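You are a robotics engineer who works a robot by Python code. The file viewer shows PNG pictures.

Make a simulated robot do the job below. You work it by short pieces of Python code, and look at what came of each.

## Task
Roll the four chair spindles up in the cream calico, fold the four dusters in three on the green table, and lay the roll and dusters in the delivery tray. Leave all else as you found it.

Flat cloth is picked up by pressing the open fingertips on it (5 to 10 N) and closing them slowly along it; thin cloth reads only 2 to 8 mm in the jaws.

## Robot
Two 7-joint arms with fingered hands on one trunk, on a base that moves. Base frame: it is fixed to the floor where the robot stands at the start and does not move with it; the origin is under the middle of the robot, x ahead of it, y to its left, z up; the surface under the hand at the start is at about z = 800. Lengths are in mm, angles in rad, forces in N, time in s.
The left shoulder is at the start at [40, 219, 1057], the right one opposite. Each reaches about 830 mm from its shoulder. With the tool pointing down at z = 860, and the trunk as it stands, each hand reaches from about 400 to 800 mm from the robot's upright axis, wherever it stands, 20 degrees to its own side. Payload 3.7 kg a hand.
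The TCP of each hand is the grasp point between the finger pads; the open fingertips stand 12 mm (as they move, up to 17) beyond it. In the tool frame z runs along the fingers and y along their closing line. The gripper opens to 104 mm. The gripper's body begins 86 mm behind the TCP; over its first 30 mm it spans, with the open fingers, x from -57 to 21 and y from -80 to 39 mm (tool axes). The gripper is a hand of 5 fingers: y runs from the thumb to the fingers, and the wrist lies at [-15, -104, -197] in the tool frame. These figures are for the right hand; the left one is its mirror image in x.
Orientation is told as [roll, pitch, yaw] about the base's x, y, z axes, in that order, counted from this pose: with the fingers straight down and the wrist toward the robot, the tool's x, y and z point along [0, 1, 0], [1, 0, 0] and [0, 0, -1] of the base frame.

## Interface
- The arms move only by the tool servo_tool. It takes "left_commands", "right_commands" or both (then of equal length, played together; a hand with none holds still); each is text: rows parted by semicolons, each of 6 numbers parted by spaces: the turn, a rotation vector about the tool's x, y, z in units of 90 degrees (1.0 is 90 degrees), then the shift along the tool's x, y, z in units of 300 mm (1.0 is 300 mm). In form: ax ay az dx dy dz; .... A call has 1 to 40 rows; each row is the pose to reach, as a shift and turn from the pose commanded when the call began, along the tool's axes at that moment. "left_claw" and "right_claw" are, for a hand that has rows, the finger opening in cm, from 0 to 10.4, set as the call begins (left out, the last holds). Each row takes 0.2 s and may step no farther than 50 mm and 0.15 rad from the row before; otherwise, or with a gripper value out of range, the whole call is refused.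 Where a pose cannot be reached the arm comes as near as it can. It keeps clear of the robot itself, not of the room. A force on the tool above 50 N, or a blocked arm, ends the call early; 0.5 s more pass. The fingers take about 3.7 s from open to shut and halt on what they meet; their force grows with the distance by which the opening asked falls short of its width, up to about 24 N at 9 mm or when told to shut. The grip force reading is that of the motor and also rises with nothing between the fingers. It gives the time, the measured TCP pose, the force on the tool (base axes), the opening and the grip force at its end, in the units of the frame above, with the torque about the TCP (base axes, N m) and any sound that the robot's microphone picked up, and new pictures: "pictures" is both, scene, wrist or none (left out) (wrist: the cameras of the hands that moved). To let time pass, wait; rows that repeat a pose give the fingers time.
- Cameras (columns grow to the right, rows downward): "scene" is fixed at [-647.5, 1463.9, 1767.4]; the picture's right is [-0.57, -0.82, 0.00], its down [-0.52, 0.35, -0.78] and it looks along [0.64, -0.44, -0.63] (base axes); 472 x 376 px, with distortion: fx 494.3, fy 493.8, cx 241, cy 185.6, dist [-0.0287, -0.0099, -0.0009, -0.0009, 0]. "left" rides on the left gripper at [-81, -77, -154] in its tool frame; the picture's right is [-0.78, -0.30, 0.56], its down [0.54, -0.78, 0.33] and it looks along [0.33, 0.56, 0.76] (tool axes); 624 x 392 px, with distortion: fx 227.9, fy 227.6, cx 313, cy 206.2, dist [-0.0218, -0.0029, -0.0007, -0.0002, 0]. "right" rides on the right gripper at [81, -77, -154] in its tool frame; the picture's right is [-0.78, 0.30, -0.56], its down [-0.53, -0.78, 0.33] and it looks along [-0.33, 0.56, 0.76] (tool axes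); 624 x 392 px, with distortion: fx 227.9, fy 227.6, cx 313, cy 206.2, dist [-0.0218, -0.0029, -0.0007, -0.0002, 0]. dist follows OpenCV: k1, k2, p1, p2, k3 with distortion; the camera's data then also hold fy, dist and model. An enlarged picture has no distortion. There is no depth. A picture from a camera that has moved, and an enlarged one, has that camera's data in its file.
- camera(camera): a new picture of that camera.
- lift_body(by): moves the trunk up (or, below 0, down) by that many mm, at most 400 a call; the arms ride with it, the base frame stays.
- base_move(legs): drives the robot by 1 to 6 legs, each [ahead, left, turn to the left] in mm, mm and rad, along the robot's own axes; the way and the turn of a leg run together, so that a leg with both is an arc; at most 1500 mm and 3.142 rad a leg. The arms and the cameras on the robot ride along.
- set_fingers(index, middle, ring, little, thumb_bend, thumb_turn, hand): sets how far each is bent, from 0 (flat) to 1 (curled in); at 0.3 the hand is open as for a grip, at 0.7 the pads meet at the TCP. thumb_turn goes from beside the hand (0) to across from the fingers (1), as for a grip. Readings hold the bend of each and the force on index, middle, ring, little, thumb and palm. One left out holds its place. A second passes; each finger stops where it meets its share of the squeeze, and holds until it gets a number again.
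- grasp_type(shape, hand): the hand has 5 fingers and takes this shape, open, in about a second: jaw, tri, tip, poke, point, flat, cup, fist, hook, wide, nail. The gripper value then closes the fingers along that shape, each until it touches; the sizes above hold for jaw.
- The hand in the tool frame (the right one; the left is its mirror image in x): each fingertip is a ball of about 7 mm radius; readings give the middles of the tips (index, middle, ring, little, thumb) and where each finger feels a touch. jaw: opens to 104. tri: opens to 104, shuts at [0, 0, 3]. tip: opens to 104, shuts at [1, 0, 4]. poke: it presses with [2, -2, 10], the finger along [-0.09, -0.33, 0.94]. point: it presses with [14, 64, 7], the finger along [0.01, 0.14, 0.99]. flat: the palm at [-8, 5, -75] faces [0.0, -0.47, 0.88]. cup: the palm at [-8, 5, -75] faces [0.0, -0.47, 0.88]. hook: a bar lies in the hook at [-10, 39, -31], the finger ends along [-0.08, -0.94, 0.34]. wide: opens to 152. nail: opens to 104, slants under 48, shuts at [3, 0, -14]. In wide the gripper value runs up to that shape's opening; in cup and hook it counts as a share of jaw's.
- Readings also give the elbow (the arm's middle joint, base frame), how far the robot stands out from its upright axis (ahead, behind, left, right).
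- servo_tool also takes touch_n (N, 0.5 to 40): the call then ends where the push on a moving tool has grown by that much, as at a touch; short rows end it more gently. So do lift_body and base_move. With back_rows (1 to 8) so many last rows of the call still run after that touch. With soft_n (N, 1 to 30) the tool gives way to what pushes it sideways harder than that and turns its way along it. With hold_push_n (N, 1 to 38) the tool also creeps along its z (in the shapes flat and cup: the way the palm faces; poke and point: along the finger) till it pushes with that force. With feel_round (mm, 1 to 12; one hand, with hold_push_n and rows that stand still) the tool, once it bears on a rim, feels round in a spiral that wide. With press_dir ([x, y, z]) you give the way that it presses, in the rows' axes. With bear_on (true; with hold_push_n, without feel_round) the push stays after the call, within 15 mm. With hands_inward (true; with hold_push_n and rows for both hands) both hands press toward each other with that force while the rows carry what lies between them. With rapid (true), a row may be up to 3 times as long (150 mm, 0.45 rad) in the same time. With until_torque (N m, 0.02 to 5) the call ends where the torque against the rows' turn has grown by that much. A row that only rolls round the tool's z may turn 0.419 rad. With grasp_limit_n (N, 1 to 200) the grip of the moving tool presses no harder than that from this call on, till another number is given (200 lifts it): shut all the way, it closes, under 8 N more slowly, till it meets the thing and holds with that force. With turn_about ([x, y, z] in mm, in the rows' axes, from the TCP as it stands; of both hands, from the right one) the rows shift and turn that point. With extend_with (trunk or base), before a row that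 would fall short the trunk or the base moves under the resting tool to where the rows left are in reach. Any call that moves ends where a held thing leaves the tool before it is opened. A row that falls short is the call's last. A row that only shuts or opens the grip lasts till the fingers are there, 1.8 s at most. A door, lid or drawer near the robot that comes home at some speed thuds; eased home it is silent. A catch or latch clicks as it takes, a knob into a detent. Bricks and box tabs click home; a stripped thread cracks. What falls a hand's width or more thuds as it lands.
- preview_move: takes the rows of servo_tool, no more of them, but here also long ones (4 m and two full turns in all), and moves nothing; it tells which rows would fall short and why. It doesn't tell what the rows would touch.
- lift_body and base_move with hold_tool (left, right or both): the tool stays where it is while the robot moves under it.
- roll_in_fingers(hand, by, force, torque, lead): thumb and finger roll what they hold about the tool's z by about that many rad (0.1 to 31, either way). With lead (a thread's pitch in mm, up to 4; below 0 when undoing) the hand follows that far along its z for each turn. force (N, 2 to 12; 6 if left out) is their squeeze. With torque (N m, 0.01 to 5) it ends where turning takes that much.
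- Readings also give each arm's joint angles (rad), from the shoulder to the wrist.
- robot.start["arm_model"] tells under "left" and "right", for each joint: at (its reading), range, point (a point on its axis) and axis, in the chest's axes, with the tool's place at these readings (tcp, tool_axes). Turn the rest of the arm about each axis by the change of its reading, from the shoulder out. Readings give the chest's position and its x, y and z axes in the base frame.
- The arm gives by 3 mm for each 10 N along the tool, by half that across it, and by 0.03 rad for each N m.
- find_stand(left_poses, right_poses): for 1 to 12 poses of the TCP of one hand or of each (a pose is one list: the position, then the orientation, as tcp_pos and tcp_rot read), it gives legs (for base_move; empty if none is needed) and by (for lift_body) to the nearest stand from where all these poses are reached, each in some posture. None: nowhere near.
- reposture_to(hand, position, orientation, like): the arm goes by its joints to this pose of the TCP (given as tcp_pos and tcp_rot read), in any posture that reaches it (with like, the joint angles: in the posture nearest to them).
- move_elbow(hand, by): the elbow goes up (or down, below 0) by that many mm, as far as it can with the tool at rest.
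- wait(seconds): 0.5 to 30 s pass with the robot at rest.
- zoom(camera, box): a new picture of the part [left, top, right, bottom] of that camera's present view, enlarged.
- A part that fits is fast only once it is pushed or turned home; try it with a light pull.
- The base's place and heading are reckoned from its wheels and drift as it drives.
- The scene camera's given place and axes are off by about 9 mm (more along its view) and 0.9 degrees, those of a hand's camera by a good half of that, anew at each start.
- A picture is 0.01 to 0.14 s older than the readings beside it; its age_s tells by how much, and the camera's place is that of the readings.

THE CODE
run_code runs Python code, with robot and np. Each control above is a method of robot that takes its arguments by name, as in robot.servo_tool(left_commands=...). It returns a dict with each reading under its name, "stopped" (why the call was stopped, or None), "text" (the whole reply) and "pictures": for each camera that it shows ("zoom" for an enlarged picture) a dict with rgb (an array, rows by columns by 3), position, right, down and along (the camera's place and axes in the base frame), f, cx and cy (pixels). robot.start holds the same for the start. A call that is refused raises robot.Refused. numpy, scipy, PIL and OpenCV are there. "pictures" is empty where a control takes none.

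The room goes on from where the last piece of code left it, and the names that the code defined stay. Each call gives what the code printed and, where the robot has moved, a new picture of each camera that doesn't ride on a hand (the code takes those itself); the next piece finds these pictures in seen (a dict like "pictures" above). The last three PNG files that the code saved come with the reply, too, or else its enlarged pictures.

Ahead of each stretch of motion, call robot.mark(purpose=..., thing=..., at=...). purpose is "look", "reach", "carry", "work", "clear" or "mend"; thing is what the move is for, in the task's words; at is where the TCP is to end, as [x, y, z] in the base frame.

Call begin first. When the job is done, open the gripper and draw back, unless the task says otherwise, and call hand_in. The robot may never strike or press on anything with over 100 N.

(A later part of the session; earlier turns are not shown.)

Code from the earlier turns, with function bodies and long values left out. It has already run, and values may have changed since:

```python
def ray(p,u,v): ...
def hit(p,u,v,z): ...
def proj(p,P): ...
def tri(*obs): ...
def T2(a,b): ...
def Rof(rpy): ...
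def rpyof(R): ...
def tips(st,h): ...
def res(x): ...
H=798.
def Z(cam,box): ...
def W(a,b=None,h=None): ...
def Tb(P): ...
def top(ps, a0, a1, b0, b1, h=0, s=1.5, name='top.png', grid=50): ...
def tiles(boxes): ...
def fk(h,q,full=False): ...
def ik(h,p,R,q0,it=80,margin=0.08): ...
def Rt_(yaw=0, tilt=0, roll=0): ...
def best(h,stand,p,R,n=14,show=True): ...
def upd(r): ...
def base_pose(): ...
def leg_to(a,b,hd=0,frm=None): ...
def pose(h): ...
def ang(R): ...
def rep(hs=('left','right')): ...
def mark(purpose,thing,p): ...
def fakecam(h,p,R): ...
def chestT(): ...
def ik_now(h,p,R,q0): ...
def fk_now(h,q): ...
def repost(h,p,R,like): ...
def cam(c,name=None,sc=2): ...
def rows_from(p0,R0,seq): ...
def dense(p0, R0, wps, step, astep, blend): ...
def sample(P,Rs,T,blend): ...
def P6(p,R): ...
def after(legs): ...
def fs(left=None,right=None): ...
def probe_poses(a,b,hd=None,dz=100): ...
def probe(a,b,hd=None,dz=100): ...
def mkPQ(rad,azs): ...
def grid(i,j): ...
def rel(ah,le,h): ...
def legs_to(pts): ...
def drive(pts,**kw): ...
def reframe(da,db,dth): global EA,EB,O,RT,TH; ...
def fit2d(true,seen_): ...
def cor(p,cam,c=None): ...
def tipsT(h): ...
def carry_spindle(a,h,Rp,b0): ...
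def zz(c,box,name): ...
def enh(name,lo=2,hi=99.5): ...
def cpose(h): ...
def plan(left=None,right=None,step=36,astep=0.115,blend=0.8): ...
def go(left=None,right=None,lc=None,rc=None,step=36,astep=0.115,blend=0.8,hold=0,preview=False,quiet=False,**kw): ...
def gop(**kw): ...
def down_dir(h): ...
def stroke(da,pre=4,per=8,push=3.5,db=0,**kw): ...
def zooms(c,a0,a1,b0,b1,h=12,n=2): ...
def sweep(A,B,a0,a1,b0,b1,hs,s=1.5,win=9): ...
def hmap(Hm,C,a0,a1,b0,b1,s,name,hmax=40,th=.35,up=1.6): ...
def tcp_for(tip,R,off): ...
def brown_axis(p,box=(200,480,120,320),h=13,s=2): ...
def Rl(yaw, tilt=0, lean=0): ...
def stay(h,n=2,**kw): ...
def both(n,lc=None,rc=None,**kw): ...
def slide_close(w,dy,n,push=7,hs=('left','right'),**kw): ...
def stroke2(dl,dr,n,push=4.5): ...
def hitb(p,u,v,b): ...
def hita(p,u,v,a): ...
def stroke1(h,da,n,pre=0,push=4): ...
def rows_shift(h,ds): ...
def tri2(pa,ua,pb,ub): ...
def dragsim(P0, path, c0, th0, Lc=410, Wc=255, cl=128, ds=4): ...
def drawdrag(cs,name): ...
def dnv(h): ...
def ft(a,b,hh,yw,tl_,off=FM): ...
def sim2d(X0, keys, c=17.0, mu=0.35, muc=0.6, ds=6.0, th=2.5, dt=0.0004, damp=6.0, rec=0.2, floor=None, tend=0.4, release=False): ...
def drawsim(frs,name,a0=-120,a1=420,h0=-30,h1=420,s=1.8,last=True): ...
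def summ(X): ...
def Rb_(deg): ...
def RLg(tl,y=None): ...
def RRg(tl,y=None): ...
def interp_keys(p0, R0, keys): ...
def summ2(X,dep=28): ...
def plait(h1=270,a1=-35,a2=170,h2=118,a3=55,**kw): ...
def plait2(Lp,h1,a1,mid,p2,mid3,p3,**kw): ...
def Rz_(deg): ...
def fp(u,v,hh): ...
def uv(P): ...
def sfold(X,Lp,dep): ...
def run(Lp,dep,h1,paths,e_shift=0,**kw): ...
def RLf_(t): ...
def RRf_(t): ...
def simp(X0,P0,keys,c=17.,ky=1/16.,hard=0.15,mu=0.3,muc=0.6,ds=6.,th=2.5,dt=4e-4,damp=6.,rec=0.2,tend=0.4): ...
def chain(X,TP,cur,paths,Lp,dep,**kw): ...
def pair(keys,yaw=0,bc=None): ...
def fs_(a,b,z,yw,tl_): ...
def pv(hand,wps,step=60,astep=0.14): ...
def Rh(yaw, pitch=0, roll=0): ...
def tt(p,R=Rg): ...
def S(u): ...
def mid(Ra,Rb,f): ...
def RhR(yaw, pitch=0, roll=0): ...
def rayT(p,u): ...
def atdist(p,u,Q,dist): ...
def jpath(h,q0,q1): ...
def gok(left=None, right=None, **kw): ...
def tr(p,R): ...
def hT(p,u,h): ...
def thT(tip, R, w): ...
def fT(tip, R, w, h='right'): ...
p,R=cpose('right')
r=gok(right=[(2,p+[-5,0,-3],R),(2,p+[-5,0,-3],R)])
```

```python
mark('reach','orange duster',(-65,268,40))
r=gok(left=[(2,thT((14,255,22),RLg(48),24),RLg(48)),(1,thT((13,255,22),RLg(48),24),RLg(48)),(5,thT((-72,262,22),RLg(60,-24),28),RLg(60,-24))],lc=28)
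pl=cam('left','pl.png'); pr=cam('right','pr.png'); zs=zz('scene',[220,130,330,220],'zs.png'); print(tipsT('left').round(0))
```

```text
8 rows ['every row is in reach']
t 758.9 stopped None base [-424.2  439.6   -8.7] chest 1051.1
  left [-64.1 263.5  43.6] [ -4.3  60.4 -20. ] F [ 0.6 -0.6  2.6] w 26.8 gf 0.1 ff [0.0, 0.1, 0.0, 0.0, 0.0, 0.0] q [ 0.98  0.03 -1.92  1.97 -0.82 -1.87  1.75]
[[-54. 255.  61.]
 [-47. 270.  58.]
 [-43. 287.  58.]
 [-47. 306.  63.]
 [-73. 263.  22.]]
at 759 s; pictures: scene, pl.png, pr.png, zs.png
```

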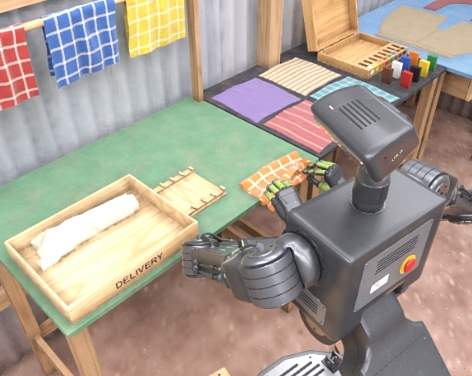

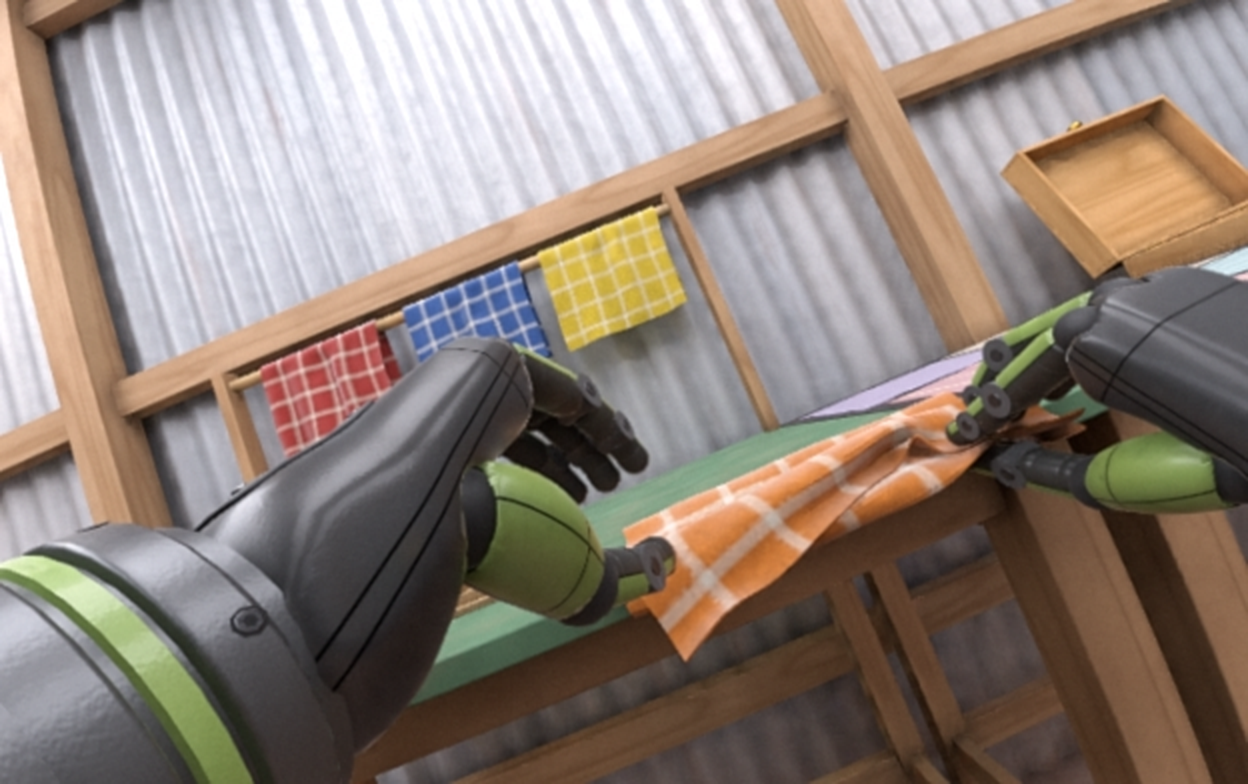

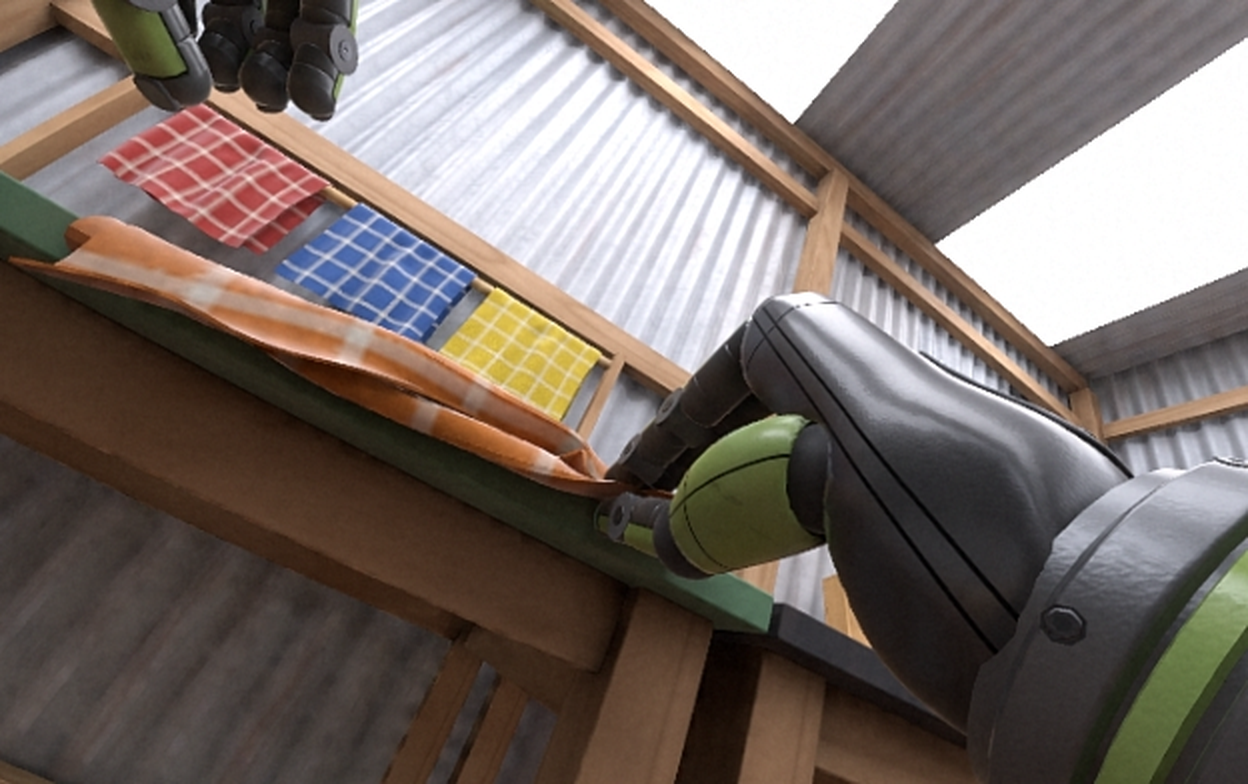

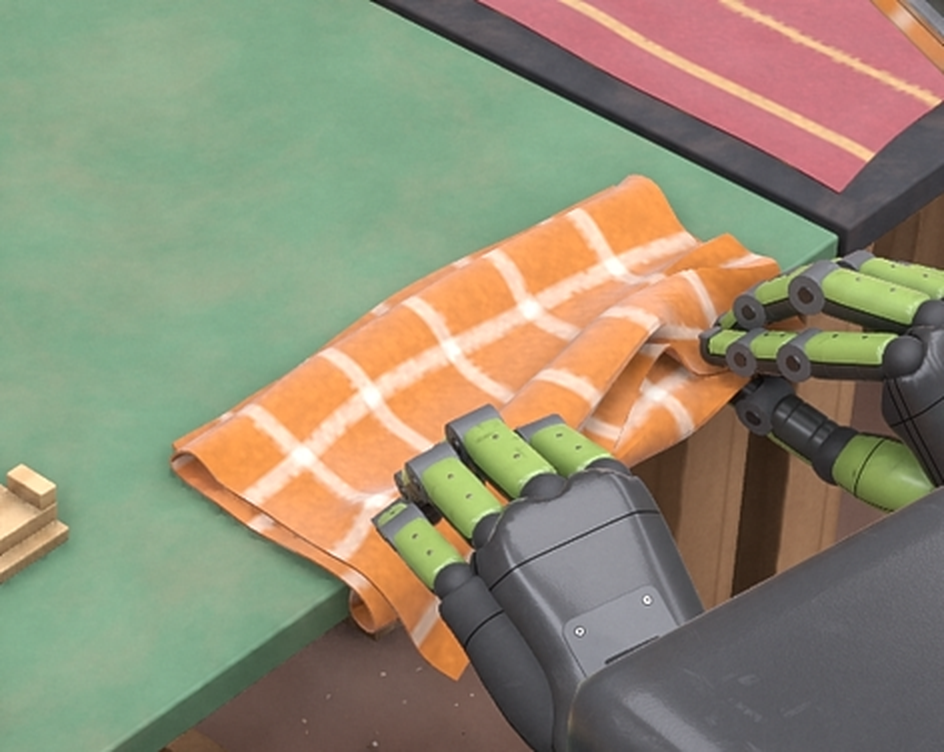

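```python
Q={'corner':((686,660),(10,260)),'c1s5':((707,578),(203,290)),'hem s5':((735,605),(185,308)),'c1s4':((775,520),(355,343)),'hem s4':((808,545),(350,365)),'fold s3':((850,528),(422,430)),'c1 edge':((665,622),(60,263))}
for k,(a,b) in Q.items(): print(k,tri2(pl,a,pr,b))
zl=zz('left',[290,220,450,340],'zl.png'); zr=zz('right',[0,90,200,215],'zr.png')
print([hitb(zs,u/2,v/2,288).round(0) for u,v in [(370,632),(352,610),(335,578),(458,678),(172,460)]])
```

```text
corner (array([-48., 269., -29.]), 3.7)
c1s5 (array([-29., 246.,  -6.]), 2.9)
hem s5 (array([-41., 239., -18.]), 0.8)
c1s4 (array([-24., 204.,   4.]), 3.1)
hem s4 (array([-37., 197.,  -8.]), 1.5)
fold s3 (array([-24., 171., -13.]), 0.1)
c1 edge (array([-31., 274., -19.]), 7.6)
[array([-10., 288., -20.]), array([ -1., 288., -15.]), array([  7., 288.,  -5.]), array([-51., 288., -17.]), array([ 88., 288.,   4.])]
at 759 s; pictures: zl.png, zr.png
```

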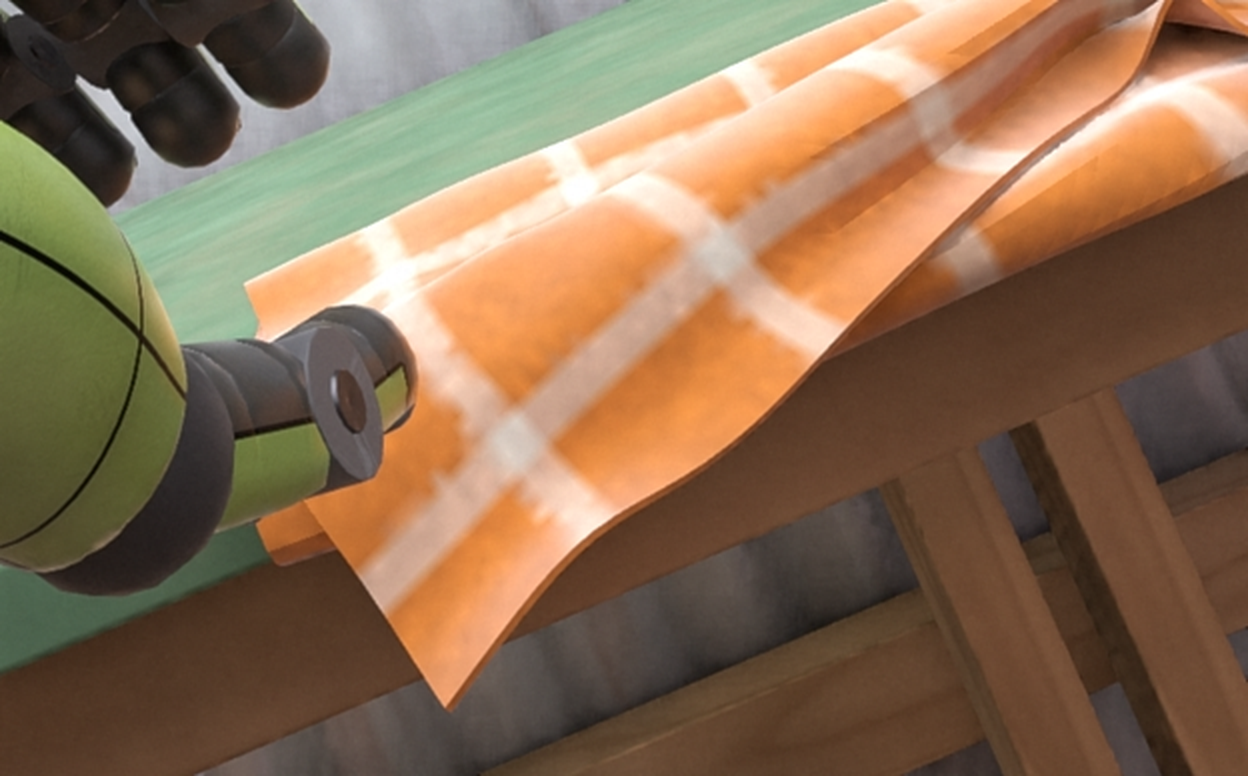

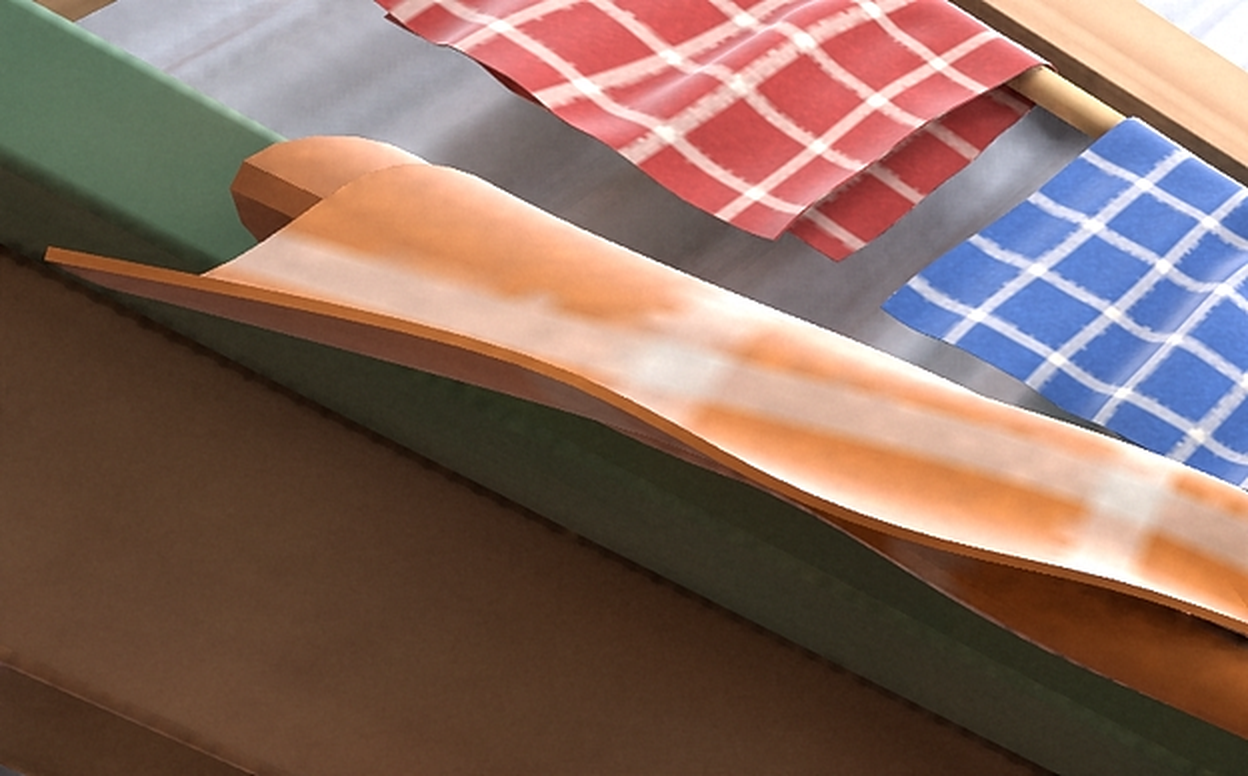

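```python
print(tri2(zl,(258,522),zr,(245,160)),tri2(zl,(268,555),zr,(232,188)),tri2(zl,(280,565),zr,(240,218)))
print([hitb(zr,u/2,v/2,285).round(0) for u,v in [(280,141),(245,160),(232,188),(240,218),(258,240),(340,135)]])
print('edge top',[Tb(hit(zr,u/2,v/2,H)).round(0) for u,v in [(80,22),(270,140)]],[hita(zr,u/2,v/2,-2).round(0) for u,v in [(80,22),(270,140),(10,140),(200,265)]])
print('L edge',[Tb(hit(pl,u/2,v/2,H)).round(0) for u,v in [(440,668),(540,635)]],[hita(pl,u/2,v/2,-2).round(0) for u,v in [(440,668),(540,635),(420,702),(600,628)]])
```

```text
(array([-24., 288.,  -6.]), 6.9) (array([-24., 288., -10.]), 4.3) (array([-22., 287., -12.]), 3.4)
[array([-31., 285.,  -7.]), array([-31., 285., -10.]), array([-29., 285., -13.]), array([-26., 285., -14.]), array([-23., 285., -14.]), array([-28., 285.,  -2.])]
edge top [array([-15., 319.,   0.]), array([-10., 304.,   0.])] [array([ -2., 332.,   5.]), array([ -2., 311.,   3.]), array([ -2., 325., -11.]), array([ -2., 303., -14.])]
L edge [array([ -7., 391.,   0.]), array([-24., 331.,   0.])] [array([ -2., 394.,  -1.]), array([ -2., 338.,  -6.]), array([ -2., 411., -14.]), array([ -2., 307., -15.])]
at 759 s; pictures: none, as the robot has not moved
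```

```python
RLs=RLg(85,-15); bi=243
mark('reach','orange duster',(-20,250,-15))
L_=lambda tip,w=46,R=RLs: fT(tip,R,w,'left')
r=gok(left=[(3,L_((-66,bi+6,25),44,RLg(76,-18)),RLg(76,-18)),(2,L_((-56,bi,2)),RLs),(1,L_((-44,bi,-2)),RLs),(1,L_((-35,bi,-1)),RLs),(1,L_((-27,bi,6)),RLs),(2,L_((-16,bi+2,13)),RLs)],lc=46)
if r: pl=cam('left','pl.png'); zr=zz('right',[0,70,200,215],'zr.png'); zs=zz('scene',[230,140,310,210],'zs.png'); print(tipsT('left').round(0))
```

```text
10 rows ['every row is in reach']
t 761.5 stopped None base [-424.2  439.6   -8.7] chest 1052.4
  left [-20.6 252.6 -16.5] [-14.5  84.8  -0.7] F [ 0.9 -0.6  3.5] w 44.6 gf 0.2 ff [0.0, 0.1, 0.0, 0.0, 0.0, 0.1] q [ 0.61 -0.02 -1.74  1.32 -1.5  -1.63  1.86]
[[-16. 245.  13.]
 [-12. 262.  13.]
 [-10. 278.  13.]
 [-18. 295.  17.]
 [-21. 252. -49.]]
at 762 s; pictures: scene, pl.png, zr.png, zs.png
```

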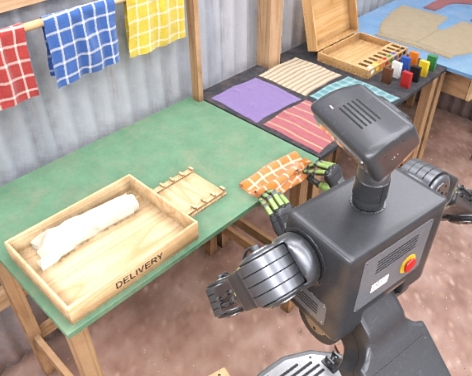

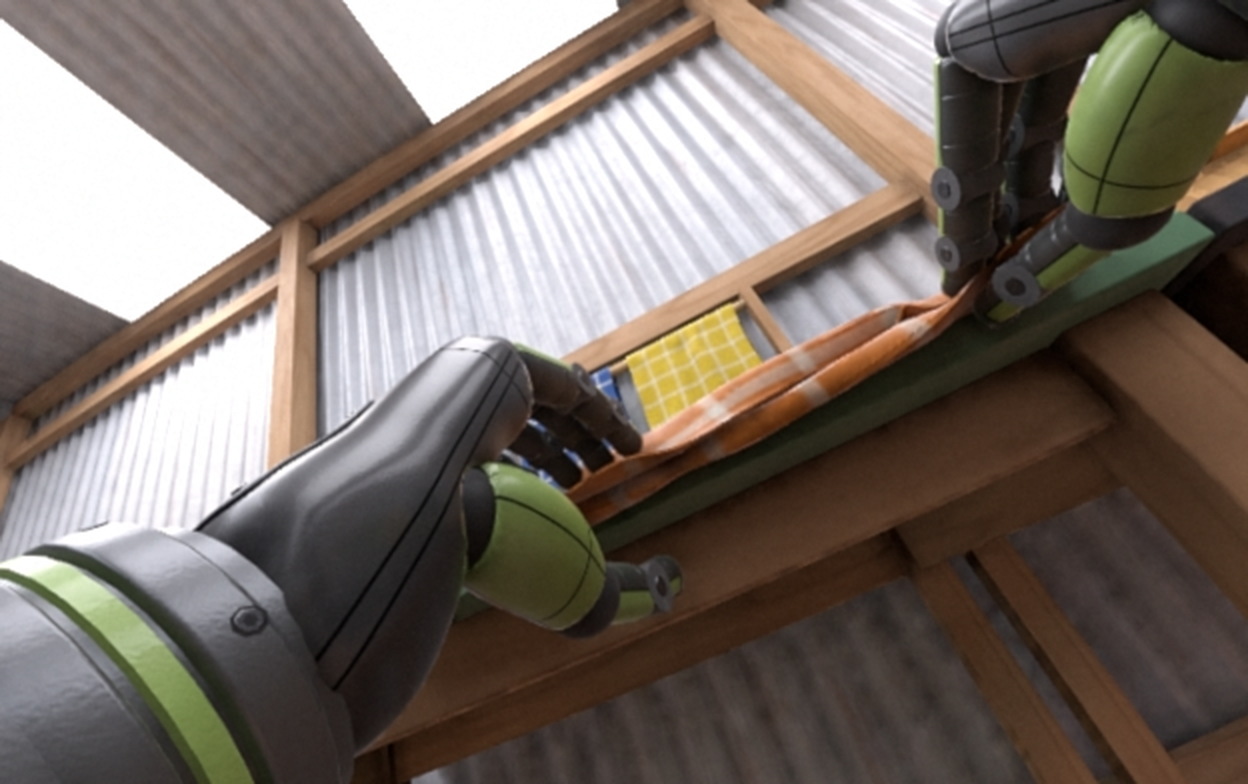

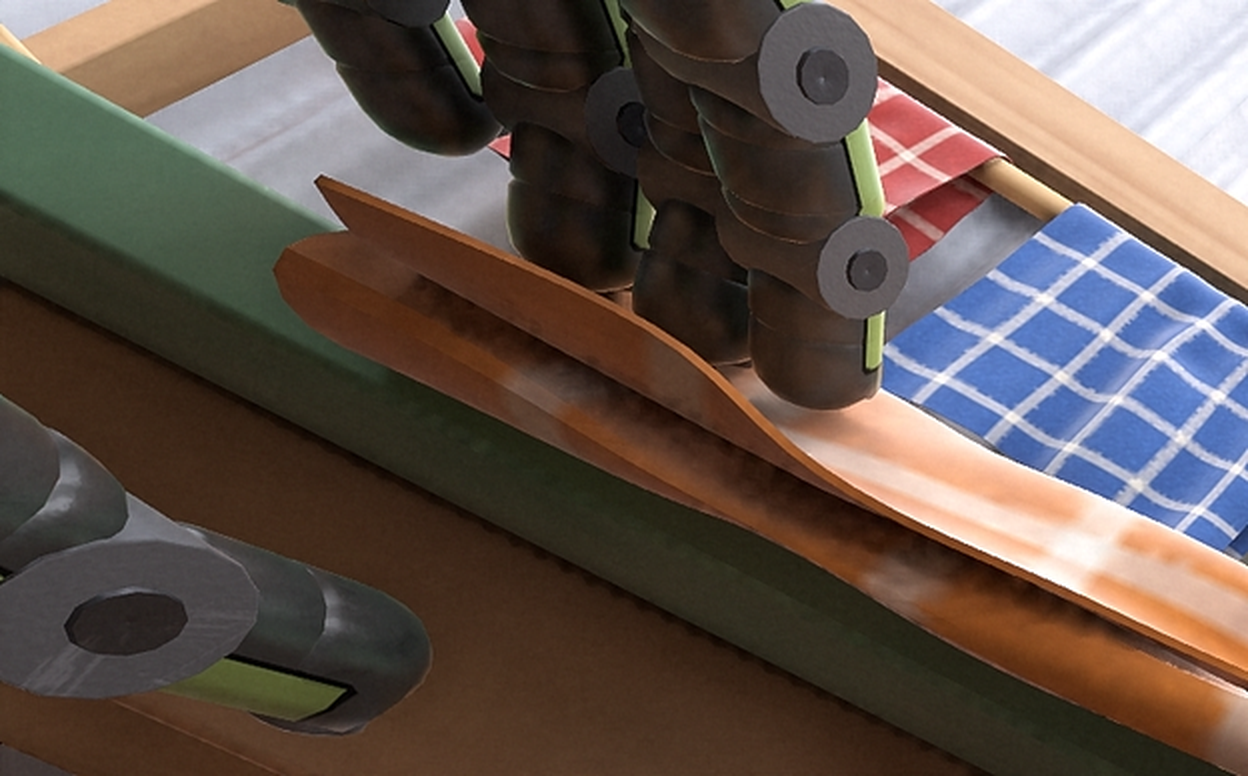

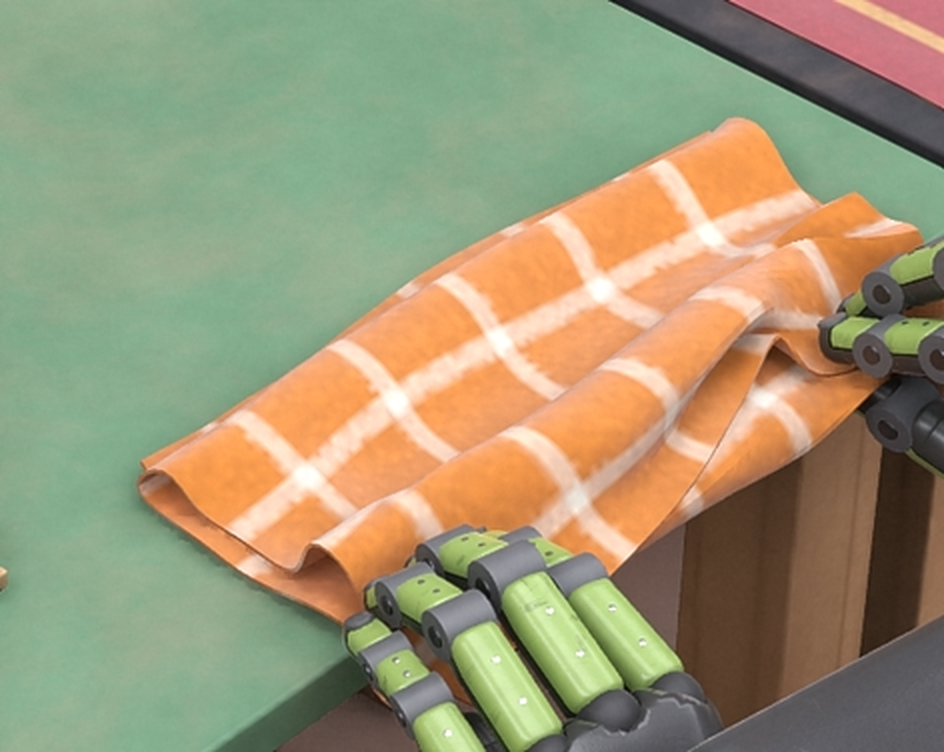

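```python
r=gok(left=[(6,L_((-15.5,bi+2,13),4),RLs),(4,L_((-15.5,bi+2,15),0),RLs)],lc=0,grasp_limit_n=14)
if r: pl=cam('left','pl.png'); zr=zz('right',[0,70,200,215],'zr.png'); zl=zz('left',[270,200,400,290],'zl.png'); print(tipsT('left').round(0))
```

```text
10 rows ['every row is in reach']
t 764.1 stopped None base [-424.2  439.6   -8.7] chest 1052.4
  left [-19.3 252.4   8.8] [-15.4  84.9   0.3] F [-0.2 -0.5  5.1] w 0.0 gf 10.7 ff [0.0, 0.1, 0.0, 0.1, 0.9, 0.0] q [ 0.63 -0.   -1.71  1.42 -1.49 -1.6   1.79]
[[-16. 244.  13.]
 [-12. 262.  15.]
 [-10. 278.  10.]
 [-20. 296.  11.]
 [-15. 252.  -3.]]
at 765 s; pictures: scene, pl.png, zr.png, zl.png
```

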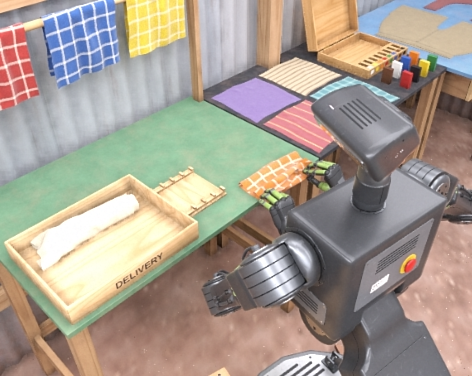

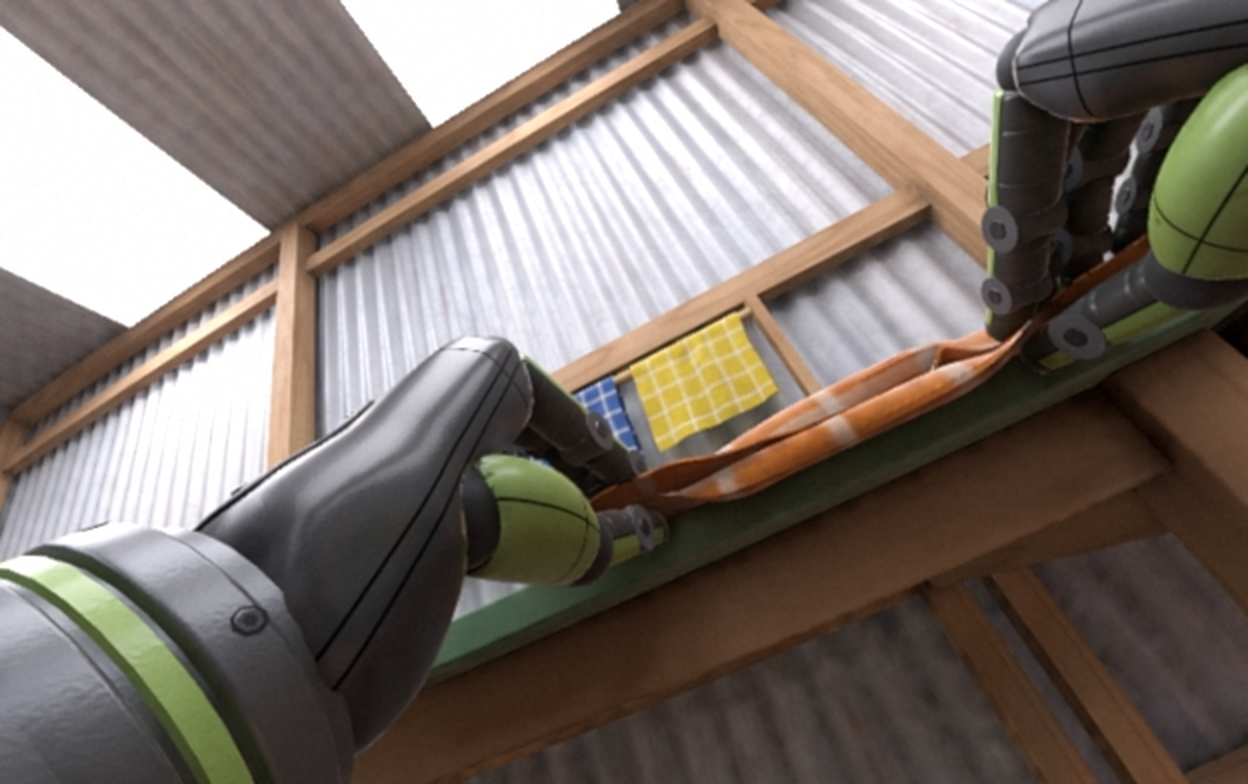

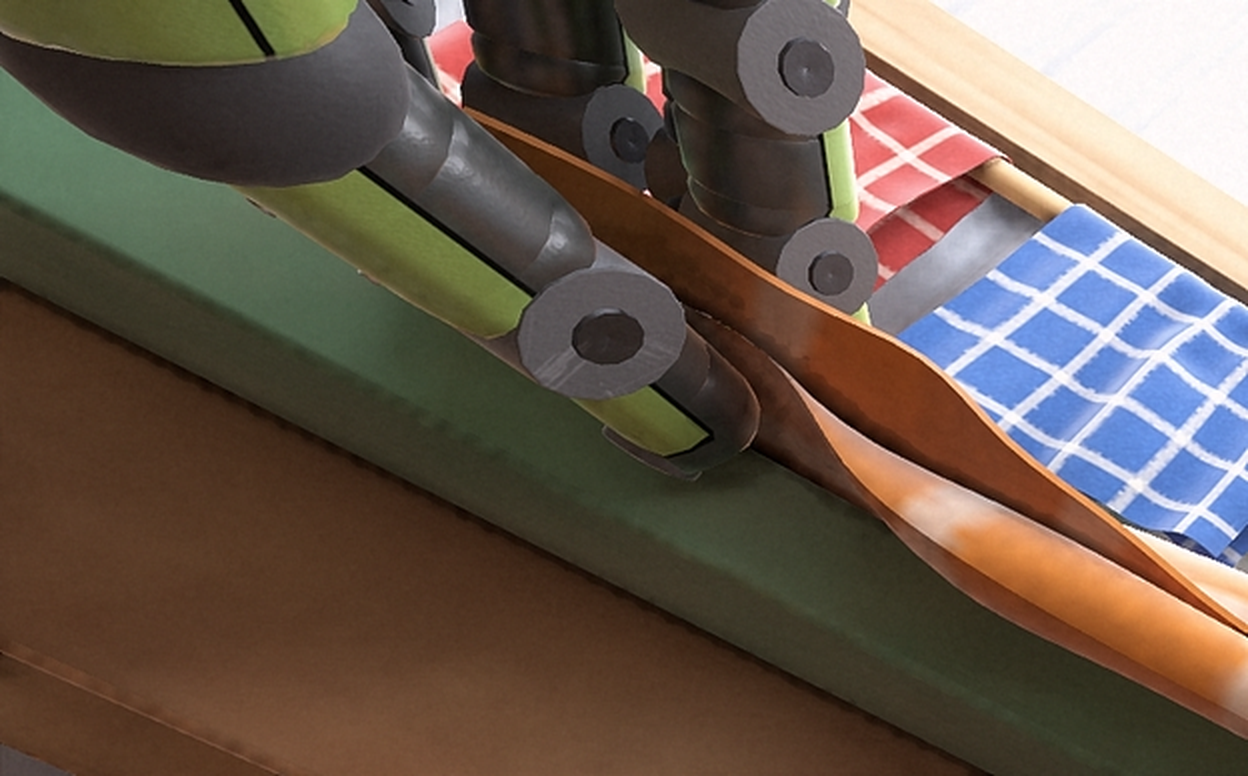

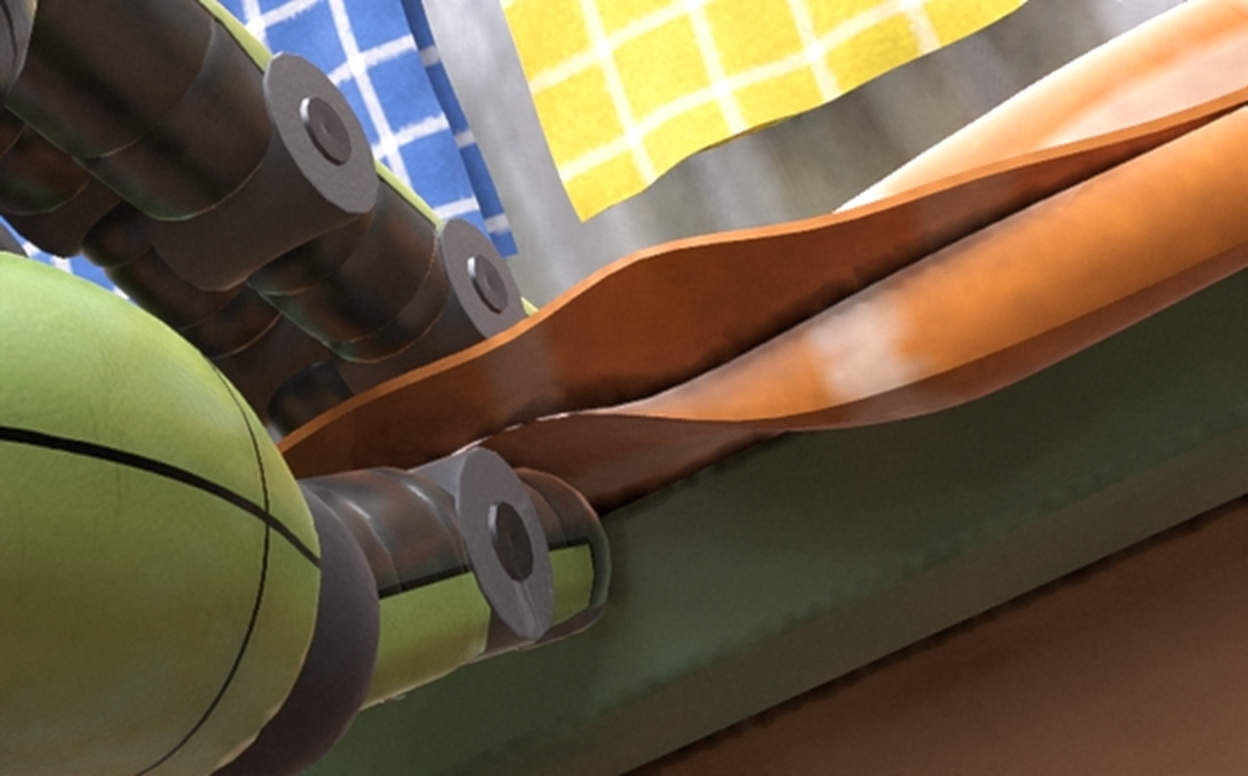

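```python
def duo(keys,sep=160,YLg=-15,dl=0):
    return dict(left=[(n,(a,b+sep,hh+dl),RLg(tl,YLg)) for n,a,b,hh,tl in keys],right=[(n,(a,b,hh+4),RRg(tl)) for n,a,b,hh,tl in keys])
mark('carry','orange duster',(70,690,45))
r=gok(**duo([(1,-22,93,24,84),(3,5,93,90,68),(3,55,110,180,45)]))
if r: pl=cam('left','pl.png'); pr=cam('right','pr.png'); zs=zz('scene',[200,90,330,200],'zs.png')
```

```text
7 rows ['every row is in reach']
t 766.6 stopped None base [-424.3  439.6   -8.7] chest 1051.4
  left [ 54.1 270.6 179.9] [ -1.9  44.8 -13.7] F [ 0.4 -0.4  1.2] w 0.0 gf 14.5 ff [0.0, 0.1, 0.1, 0.0, 0.0, 0.0] q [ 0.95 -0.05 -1.1   1.96 -0.42 -1.68  1.13]
  right [ 55.4 109.9 184.1] [ 1.6 44.9  6.7] F [-0.3 -0.6  1.6] w 0.0 gf 13.4 ff [0.0, 0.0, 0.1, 0.0, 0.2, 0.1] q [ 0.82  1.34 -0.77  2.22  0.4  -0.61  1.17]
at 768 s; pictures: scene, pl.png, pr.png, zs.png
```

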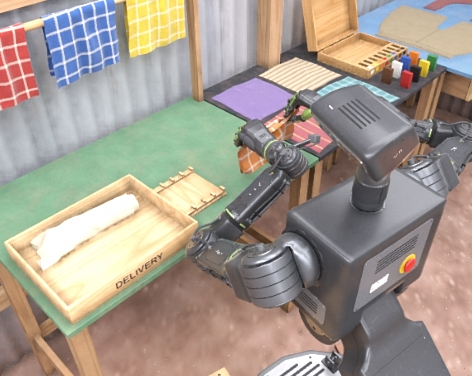

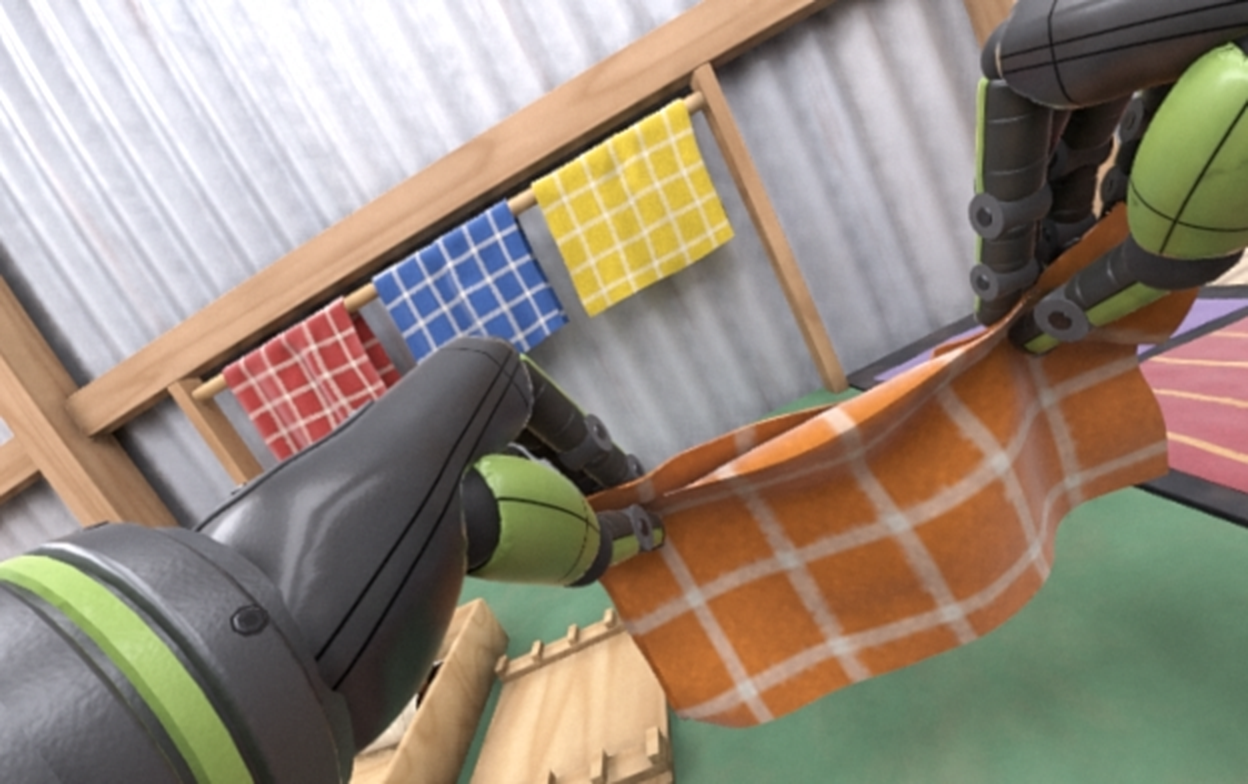

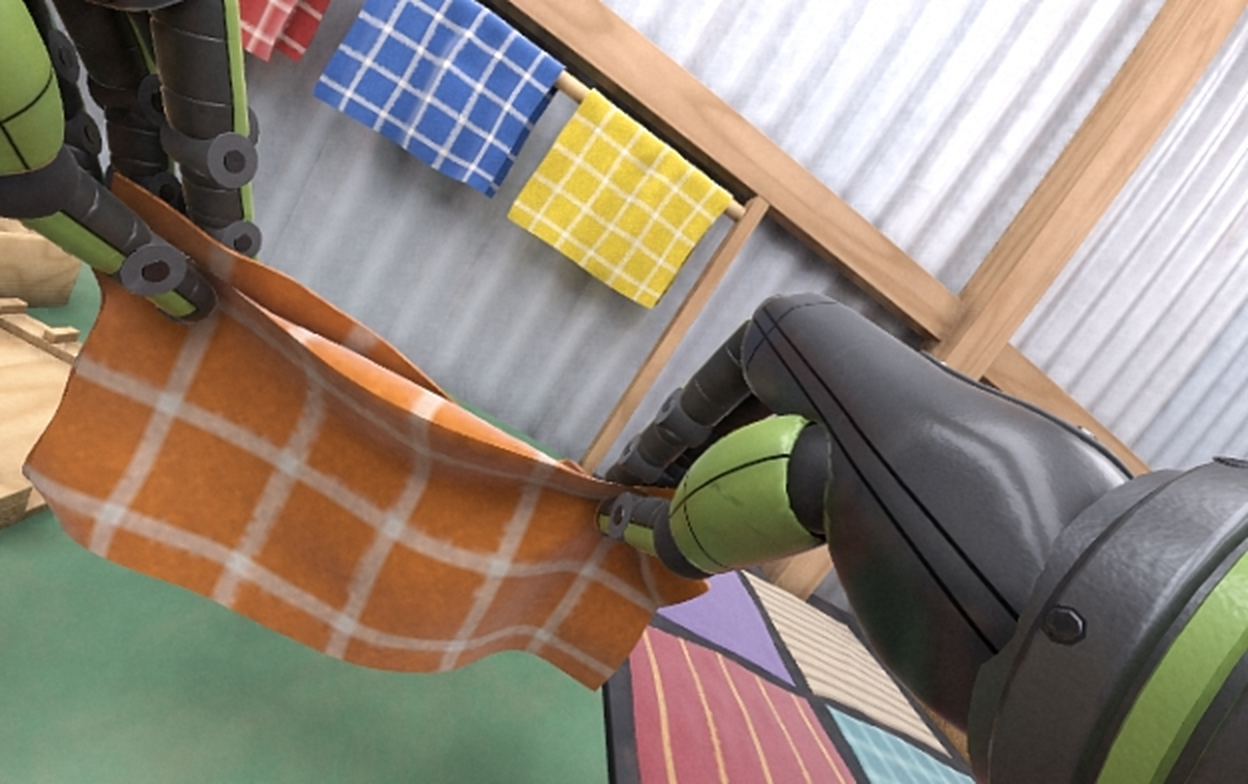

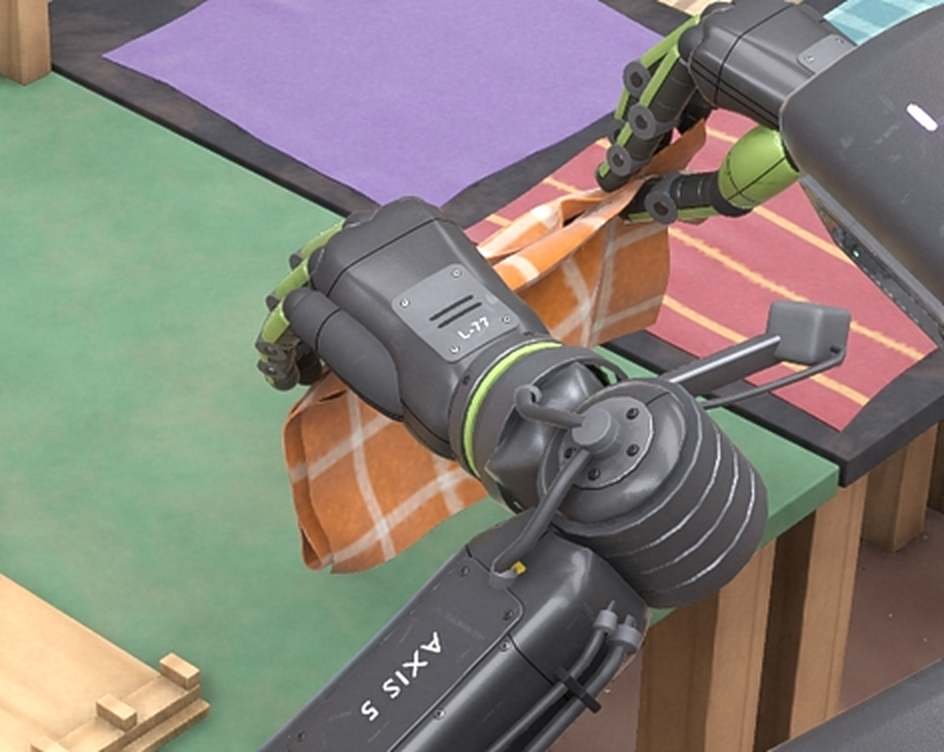

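```python
r=gok(**duo([(5,115,330,200,32),(6,165,590,195,22),(2,180,612,135,20)],sep=164))
if r: pl=cam('left','pl.png'); pr=cam('right','pr.png'); zs=zz('scene',[0,150,200,340],'zs.png')
```

```text
13 rows ['every row is in reach']
t 771.7 stopped None base [-424.2  439.6   -8.7] chest 1050.9
  left [180.6 777.1 134. ] [ -1.3  20.2 -14.4] F [-0.5 -0.9  0.6] w 0.0 gf 14.3 ff [0.0, 0.0, 0.1, 0.0, 0.1, 0.0] q [ 0.5   0.93  0.1   1.76  0.99 -1.23  0.29]
  right [178.4 612.9 137.8] [ 1.4 19.9  7.4] F [-0.5 -0.   0.1] w 0.0 gf 14.0 ff [0.0, 0.0, 0.0, 0.0, 0.1, 0.0] q [ 1.62 -0.36 -1.51  0.97  0.67 -1.16  1.36]
at 772 s; pictures: scene, pl.png, pr.png, zs.png
```

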